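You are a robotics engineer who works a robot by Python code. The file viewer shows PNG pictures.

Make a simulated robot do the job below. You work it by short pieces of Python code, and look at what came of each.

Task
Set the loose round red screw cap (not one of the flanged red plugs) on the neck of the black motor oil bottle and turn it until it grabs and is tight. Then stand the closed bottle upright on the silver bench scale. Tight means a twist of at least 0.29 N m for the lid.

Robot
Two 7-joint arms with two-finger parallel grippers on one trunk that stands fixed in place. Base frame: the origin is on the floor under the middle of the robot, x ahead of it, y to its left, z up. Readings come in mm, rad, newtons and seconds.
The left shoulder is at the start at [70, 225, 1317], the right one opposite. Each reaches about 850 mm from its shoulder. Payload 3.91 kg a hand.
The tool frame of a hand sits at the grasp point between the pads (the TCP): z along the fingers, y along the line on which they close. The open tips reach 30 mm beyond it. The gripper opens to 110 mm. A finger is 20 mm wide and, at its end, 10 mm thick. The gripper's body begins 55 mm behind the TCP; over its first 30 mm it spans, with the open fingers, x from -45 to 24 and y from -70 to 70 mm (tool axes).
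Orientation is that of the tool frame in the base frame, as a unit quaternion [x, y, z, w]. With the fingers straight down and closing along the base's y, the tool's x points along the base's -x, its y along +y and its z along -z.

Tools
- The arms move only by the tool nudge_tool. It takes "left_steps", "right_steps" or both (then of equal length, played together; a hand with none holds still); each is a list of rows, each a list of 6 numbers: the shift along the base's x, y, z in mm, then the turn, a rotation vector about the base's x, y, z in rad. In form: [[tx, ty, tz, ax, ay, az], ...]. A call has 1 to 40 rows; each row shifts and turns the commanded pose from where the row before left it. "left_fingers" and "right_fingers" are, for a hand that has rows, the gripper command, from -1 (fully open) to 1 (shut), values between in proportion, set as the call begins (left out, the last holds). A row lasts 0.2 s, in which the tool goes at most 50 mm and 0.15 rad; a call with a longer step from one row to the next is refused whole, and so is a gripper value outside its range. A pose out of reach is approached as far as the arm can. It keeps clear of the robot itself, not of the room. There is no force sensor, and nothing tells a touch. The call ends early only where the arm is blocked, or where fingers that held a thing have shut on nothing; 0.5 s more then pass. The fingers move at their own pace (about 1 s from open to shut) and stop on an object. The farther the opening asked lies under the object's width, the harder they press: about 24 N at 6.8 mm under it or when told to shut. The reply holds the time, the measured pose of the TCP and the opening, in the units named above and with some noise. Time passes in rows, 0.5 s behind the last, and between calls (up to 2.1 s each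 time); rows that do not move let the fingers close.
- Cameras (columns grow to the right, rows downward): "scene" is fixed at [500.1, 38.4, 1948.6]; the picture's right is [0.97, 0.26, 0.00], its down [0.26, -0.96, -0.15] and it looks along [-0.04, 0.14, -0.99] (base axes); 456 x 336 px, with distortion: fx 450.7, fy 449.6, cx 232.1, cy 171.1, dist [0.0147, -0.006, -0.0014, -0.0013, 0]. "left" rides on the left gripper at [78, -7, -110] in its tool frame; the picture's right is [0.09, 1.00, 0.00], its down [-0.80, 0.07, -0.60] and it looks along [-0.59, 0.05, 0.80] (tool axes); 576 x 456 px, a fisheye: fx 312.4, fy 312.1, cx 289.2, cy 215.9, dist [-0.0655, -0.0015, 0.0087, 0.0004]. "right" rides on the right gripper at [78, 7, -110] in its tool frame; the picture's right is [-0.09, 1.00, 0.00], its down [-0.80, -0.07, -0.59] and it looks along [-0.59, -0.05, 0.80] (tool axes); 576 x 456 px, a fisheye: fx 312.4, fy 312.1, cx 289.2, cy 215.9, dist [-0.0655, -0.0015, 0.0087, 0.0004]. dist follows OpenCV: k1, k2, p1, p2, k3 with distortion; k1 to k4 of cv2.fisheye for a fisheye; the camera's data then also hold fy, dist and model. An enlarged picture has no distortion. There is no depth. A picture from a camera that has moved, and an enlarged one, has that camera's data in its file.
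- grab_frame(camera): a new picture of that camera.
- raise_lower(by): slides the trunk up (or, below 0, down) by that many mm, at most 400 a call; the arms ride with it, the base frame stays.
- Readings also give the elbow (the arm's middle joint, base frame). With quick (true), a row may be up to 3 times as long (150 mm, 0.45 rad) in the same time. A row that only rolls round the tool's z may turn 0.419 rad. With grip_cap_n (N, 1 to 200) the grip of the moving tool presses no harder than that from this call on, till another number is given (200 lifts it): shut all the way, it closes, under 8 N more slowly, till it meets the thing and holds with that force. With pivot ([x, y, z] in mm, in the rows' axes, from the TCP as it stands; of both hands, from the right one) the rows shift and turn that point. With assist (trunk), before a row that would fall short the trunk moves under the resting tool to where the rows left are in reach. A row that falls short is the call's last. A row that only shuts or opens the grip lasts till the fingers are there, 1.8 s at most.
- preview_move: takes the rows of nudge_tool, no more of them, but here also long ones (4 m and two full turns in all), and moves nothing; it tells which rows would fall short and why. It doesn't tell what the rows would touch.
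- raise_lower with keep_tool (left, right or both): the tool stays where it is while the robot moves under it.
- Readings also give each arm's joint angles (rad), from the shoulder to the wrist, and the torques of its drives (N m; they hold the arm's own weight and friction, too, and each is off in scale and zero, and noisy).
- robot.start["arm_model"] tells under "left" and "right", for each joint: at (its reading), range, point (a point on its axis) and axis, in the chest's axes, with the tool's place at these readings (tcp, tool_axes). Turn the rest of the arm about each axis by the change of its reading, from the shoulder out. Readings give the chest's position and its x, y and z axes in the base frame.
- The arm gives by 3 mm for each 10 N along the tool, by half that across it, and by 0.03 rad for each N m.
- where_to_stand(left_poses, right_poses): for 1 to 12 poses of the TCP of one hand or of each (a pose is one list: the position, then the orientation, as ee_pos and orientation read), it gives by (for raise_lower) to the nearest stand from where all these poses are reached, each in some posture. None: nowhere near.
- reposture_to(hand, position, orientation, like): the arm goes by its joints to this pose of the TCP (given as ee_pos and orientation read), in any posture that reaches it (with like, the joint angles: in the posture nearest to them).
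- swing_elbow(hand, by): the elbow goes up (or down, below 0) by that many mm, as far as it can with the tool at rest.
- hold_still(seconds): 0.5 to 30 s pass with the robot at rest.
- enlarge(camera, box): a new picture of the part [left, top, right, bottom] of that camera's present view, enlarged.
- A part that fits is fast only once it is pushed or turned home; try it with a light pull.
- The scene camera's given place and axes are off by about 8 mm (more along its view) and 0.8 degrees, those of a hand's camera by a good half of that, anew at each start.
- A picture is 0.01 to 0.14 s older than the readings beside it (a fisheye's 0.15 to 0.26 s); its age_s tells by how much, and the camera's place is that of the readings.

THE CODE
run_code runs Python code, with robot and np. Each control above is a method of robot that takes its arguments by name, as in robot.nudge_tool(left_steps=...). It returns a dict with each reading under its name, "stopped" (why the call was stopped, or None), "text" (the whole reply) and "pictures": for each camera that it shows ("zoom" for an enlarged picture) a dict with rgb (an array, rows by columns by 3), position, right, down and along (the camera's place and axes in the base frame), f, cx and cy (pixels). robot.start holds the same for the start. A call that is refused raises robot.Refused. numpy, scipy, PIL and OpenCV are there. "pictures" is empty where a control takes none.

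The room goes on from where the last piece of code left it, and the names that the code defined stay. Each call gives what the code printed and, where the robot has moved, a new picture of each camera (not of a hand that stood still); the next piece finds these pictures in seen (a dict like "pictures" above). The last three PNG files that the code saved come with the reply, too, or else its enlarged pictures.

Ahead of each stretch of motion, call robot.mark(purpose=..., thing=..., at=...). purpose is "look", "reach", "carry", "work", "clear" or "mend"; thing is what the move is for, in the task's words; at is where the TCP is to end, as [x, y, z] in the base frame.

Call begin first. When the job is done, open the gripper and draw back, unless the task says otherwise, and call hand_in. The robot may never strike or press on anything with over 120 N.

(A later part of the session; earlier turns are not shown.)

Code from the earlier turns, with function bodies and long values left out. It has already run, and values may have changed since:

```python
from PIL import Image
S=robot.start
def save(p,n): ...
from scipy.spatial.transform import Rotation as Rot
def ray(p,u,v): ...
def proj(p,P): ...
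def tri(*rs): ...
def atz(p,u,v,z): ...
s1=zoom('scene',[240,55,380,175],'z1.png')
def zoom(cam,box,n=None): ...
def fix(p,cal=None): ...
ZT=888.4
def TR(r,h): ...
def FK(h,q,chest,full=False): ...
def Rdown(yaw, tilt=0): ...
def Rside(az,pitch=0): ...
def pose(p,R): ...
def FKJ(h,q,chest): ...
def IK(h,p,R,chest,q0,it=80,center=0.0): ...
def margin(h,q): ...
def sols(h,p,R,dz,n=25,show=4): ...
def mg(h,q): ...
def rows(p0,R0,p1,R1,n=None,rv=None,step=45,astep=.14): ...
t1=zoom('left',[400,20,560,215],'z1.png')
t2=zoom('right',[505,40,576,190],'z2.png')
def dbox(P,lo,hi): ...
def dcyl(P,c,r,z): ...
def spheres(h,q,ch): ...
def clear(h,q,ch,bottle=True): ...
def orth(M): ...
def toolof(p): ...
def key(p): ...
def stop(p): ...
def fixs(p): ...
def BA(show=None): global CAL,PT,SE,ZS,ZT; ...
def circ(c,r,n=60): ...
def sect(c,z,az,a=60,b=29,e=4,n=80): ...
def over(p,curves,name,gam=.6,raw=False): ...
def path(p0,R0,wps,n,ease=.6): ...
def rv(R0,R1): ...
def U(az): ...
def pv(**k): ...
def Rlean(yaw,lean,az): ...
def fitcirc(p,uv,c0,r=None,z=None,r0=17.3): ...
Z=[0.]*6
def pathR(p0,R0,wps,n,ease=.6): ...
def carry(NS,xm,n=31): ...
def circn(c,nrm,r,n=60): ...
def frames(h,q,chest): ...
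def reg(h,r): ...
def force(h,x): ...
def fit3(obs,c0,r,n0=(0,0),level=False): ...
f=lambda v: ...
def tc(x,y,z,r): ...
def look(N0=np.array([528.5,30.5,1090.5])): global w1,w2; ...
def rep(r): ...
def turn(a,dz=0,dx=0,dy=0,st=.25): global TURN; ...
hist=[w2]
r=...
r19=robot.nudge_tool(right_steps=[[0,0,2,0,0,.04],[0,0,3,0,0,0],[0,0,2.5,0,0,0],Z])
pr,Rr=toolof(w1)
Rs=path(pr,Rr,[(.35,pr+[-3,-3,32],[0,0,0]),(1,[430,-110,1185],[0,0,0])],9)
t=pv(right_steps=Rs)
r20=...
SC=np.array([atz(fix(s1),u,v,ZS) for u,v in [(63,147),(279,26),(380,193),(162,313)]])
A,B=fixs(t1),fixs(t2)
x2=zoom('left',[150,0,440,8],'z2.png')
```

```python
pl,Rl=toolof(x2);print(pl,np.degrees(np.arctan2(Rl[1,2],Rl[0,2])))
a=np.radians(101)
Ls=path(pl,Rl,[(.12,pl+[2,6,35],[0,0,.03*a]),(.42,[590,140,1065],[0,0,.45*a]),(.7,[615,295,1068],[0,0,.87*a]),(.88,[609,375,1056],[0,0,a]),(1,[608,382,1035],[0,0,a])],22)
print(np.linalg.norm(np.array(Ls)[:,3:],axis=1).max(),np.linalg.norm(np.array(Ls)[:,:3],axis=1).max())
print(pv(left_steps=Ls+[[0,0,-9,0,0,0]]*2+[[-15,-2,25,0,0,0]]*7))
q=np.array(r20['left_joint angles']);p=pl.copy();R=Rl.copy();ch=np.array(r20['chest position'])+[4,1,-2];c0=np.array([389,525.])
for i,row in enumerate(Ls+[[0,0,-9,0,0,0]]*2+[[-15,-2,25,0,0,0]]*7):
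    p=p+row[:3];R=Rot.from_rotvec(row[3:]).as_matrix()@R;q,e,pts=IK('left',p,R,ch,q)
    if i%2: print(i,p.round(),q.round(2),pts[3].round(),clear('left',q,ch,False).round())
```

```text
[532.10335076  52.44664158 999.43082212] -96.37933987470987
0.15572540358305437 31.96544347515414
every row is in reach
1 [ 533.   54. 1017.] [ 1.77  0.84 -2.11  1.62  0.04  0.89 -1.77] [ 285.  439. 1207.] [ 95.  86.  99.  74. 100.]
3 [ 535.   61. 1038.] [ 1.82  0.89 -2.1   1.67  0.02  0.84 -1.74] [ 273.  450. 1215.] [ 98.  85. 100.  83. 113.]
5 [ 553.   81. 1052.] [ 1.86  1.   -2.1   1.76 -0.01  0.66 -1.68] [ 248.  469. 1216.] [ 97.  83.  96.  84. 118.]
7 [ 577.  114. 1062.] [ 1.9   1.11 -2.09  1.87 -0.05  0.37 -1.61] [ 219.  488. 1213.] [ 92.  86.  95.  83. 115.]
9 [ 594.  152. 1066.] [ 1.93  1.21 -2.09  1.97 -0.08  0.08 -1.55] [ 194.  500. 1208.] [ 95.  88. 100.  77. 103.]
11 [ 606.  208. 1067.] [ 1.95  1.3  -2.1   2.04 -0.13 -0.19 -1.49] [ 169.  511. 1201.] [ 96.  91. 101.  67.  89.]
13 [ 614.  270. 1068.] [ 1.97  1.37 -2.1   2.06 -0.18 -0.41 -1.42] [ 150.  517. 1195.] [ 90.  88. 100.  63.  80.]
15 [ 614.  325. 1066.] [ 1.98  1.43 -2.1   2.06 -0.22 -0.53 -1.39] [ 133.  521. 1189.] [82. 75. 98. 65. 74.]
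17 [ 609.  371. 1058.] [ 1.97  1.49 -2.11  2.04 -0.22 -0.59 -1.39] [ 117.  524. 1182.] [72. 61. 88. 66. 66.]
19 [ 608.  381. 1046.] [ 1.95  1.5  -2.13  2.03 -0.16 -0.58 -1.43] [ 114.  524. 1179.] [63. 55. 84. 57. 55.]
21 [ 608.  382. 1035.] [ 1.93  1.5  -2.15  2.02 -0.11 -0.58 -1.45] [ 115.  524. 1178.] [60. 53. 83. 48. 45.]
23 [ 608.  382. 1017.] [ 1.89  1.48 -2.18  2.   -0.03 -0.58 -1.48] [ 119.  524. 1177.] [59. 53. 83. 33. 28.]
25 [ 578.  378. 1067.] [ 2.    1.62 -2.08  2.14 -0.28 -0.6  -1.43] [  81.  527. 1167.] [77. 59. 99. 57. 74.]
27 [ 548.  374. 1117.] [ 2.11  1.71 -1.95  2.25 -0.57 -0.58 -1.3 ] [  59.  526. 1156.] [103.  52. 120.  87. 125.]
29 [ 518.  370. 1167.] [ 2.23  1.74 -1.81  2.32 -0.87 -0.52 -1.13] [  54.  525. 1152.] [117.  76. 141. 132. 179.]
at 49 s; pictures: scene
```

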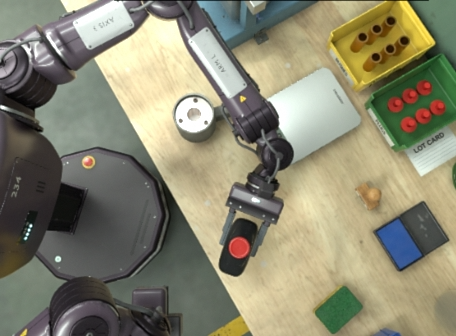

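```python
Ls=path(pl,Rl,[(.12,pl+[2,6,35],[0,0,.03*a]),(.42,[590,140,1065],[0,0,.45*a]),(.7,[615,295,1068],[0,0,.87*a]),(.88,[609,375,1058],[0,0,a]),(1,[608,382,1037],[0,0,a])],24)
t=pv(left_steps=Ls);print(t)
if 'every row' in t:
    robot.mark(purpose='carry',thing='closed motor oil bottle to the silver bench scale',at=[608,382,1018])
    r21=robot.nudge_tool(left_steps=Ls);print(r21['text']);force('left',r21)
    y1=zoom('scene',[230,40,390,175],'z1.png');y2=zoom('left',[150,0,440,8],'z2.png');y3=zoom('right',[470,175,550,265],'z3.png');print(toolof(y2))
```

```text
every row is in reach
time: 55.1
left_ee_pos: [609.0, 380.2, 1038.7]
left_orientation: [0.809, 0.036, 0.586, -0.022]
left_gripper_width: 57.3
left_joint angles: [1.857, 1.497, -2.047, 2.023, -0.152, -0.586, -1.431]
left_joint torques: [14.25, -3.55, 12.11, 0.08, 3.45, -0.32, -0.06]
left_elbow: [111.9, 523.2, 1175.5]
right_ee_pos: [428.0, -110.9, 1188.1]
right_orientation: [-0.138, 0.99, -0.003, -0.002]
right_gripper_width: 74.5
right_joint angles: [2.756, 0.347, -2.204, 1.749, -1.328, 1.037, 2.452]
right_joint torques: [8.88, 0.61, 3.16, -7.37, -0.14, -0.06, -0.01]
right_elbow: [189.6, -310.9, 1438.3]
left joints allow a turn about the tool's z of: [1.571, -4.363]
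trunk travel left (down, up): [-672.0, 268.0]
chest position: [4.3, 2.4, 1175.2]
chest axes: [[1.0, 0.0, -0.0044], [0.0, 1.0, -0.0021], [0.0044, 0.0021, 1.0]]
left [ 5.74 -1.11  4.23 -0.35  3.03 -0.34 -0.06] F on hand [-4.   0.3 -8.4]
(array([ 608.97266148,  379.38290834, 1038.25461791]), array([[ 0.31261333,  0.0836593 ,  0.94618921],
       [ 0.03276722, -0.9964709 ,  0.07727904],
       [ 0.94931513,  0.00684553, -0.31425137]]))
at 55 s; pictures: scene, left, z1.png, z2.png, z3.png
```

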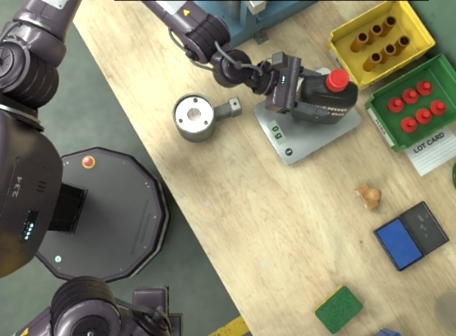

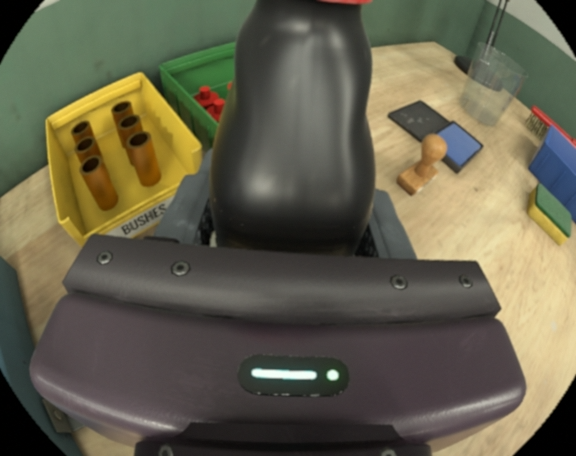

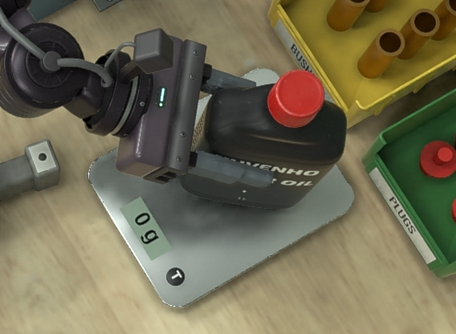

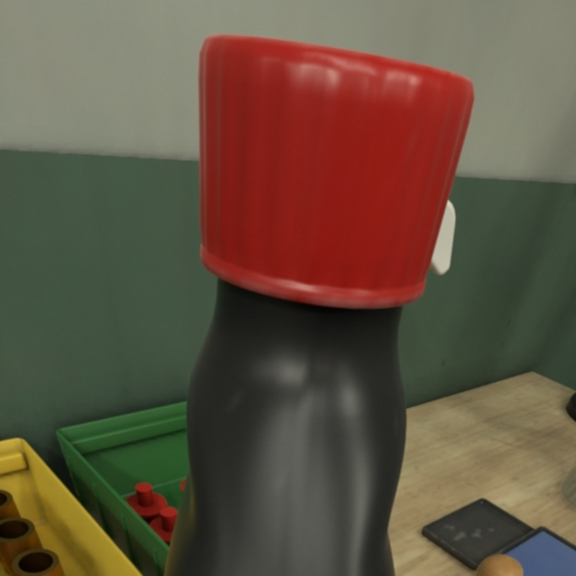

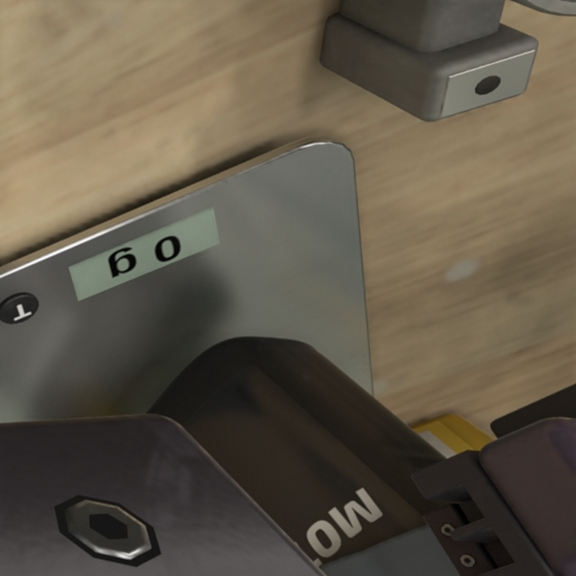

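```python
r22=robot.nudge_tool(left_steps=[[-.5,0,-4,0,0,0],[-1,0,-7,0,0,0],[-.5,0,-6,0,0,0],[0,0,-3.5,0,0,0],[0,0,-2.2,0,0,0]]);print(r22['left_ee_pos'],r22['stopped']);force('left',r22)
y1=zoom('scene',[230,40,390,175],'z1.png')
```

```text
[605.9, 380.3, 1018.4] None
left [ 2.57 -1.18  1.3  -0.35  1.56  0.05  0.03] F on hand [-5.1  0.7 -2.2]
at 56 s; pictures: scene, left, z1.png
```

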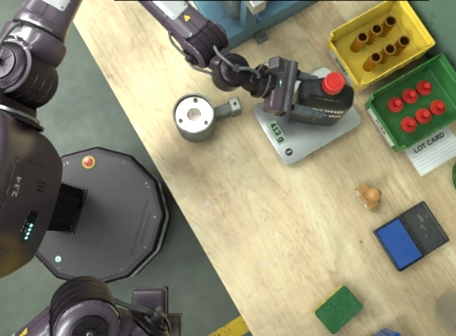

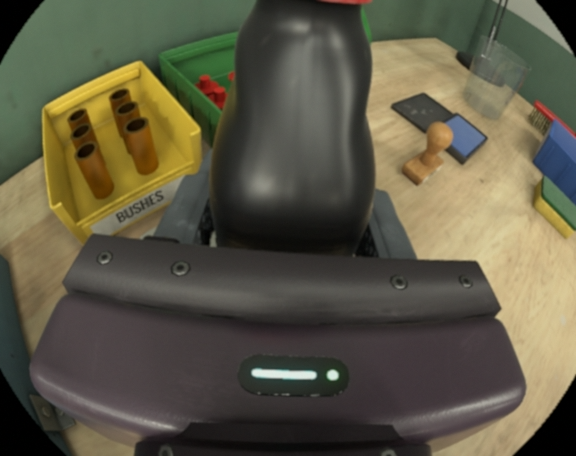

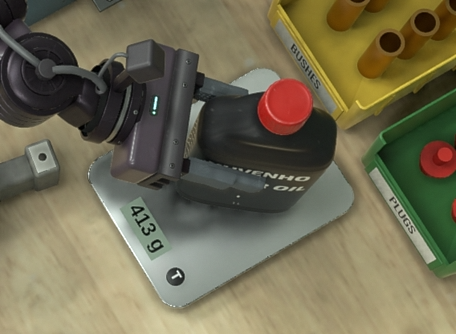

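```python
pl,Rl=TR(r22,'left')
Ls=path(pl,Rl,[(.4,pl+[-45,-4,45],[0,0,0]),(1,pl+[-115,-12,150],[0,0,0])],9)
t=pv(left_steps=Ls);print(t)
if 'every row' in t:
    robot.mark(purpose='clear',thing='closed motor oil bottle',at=f(pl+[-115,-12,150]))
    r=robot.nudge_tool(left_steps=[[0,0,-1.5,0,0,0],Z,Z,Z],left_fingers=-1);print(r['left_gripper_width'])
    if r['left_gripper_width']>100:
        r23=robot.nudge_tool(left_steps=Ls);print(r23['text'])
y1=zoom('scene',[230,40,390,175],'z1.png');y2=zoom('left',[190,70,390,270],'z2.png')
now=robot.grab_frame(camera='scene')['pictures']['scene']
Image.fromarray(np.hstack([S['pictures']['scene']['rgb'],now['rgb']])).save('z3.png')
```

```text
every row is in reach
109.8
time: 60.1
left_ee_pos: [488.9, 369.3, 1164.3]
left_orientation: [0.809, 0.035, 0.587, -0.022]
left_gripper_width: 109.8
left_joint angles: [2.15, 1.827, -1.695, 2.407, -0.908, -0.496, -1.114]
left_joint torques: [4.37, -6.54, 5.43, -2.54, 1.54, -0.47, -0.13]
left_elbow: [24.7, 520.8, 1144.2]
right_ee_pos: [427.4, -111.2, 1188.2]
right_orientation: [-0.138, 0.99, -0.003, -0.001]
right_gripper_width: 74.5
right_joint angles: [2.747, 0.347, -2.204, 1.749, -1.323, 1.031, 2.457]
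right_joint torques: [8.94, 0.44, 3.23, -7.39, -0.12, -0.07, -0.01]
right_elbow: [191.2, -314.0, 1440.7]
left joints allow a turn about the tool's z of: [1.92, -4.014]
trunk travel left (down, up): [-672.0, 268.0]
chest position: [3.0, 2.4, 1176.6]
chest axes: [[1.0, 0.0, -0.0026], [0.0, 1.0, -0.0013], [0.0026, 0.0013, 1.0]]
at 60 s; pictures: scene, left, z1.png, z2.png, z3.png
```

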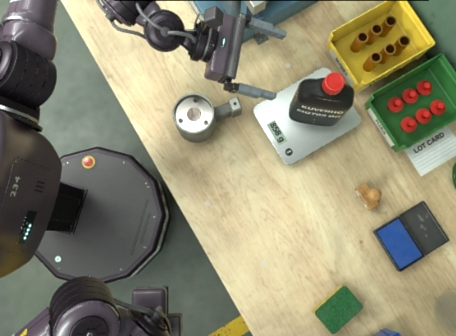

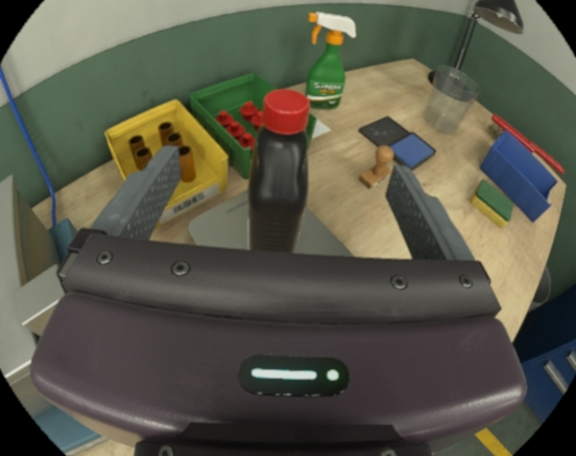

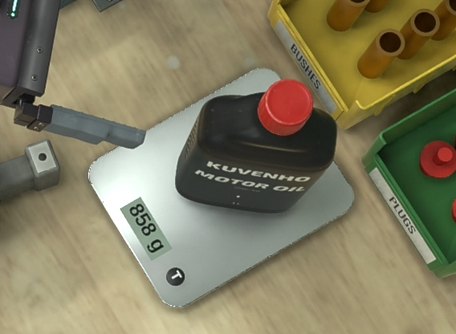

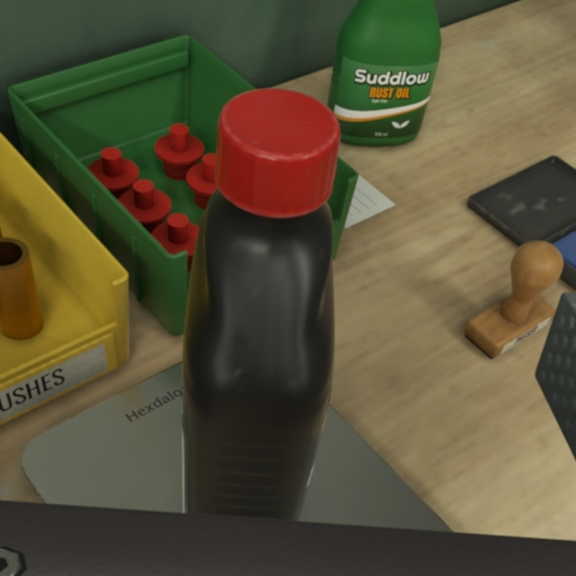

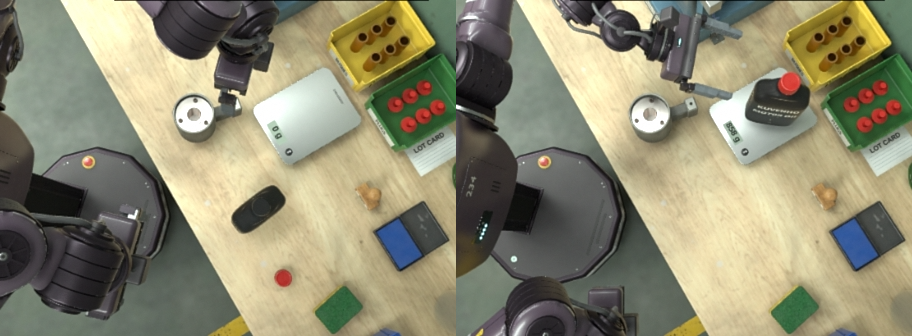

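Request:
hand_in()

```text
Handed in.
```

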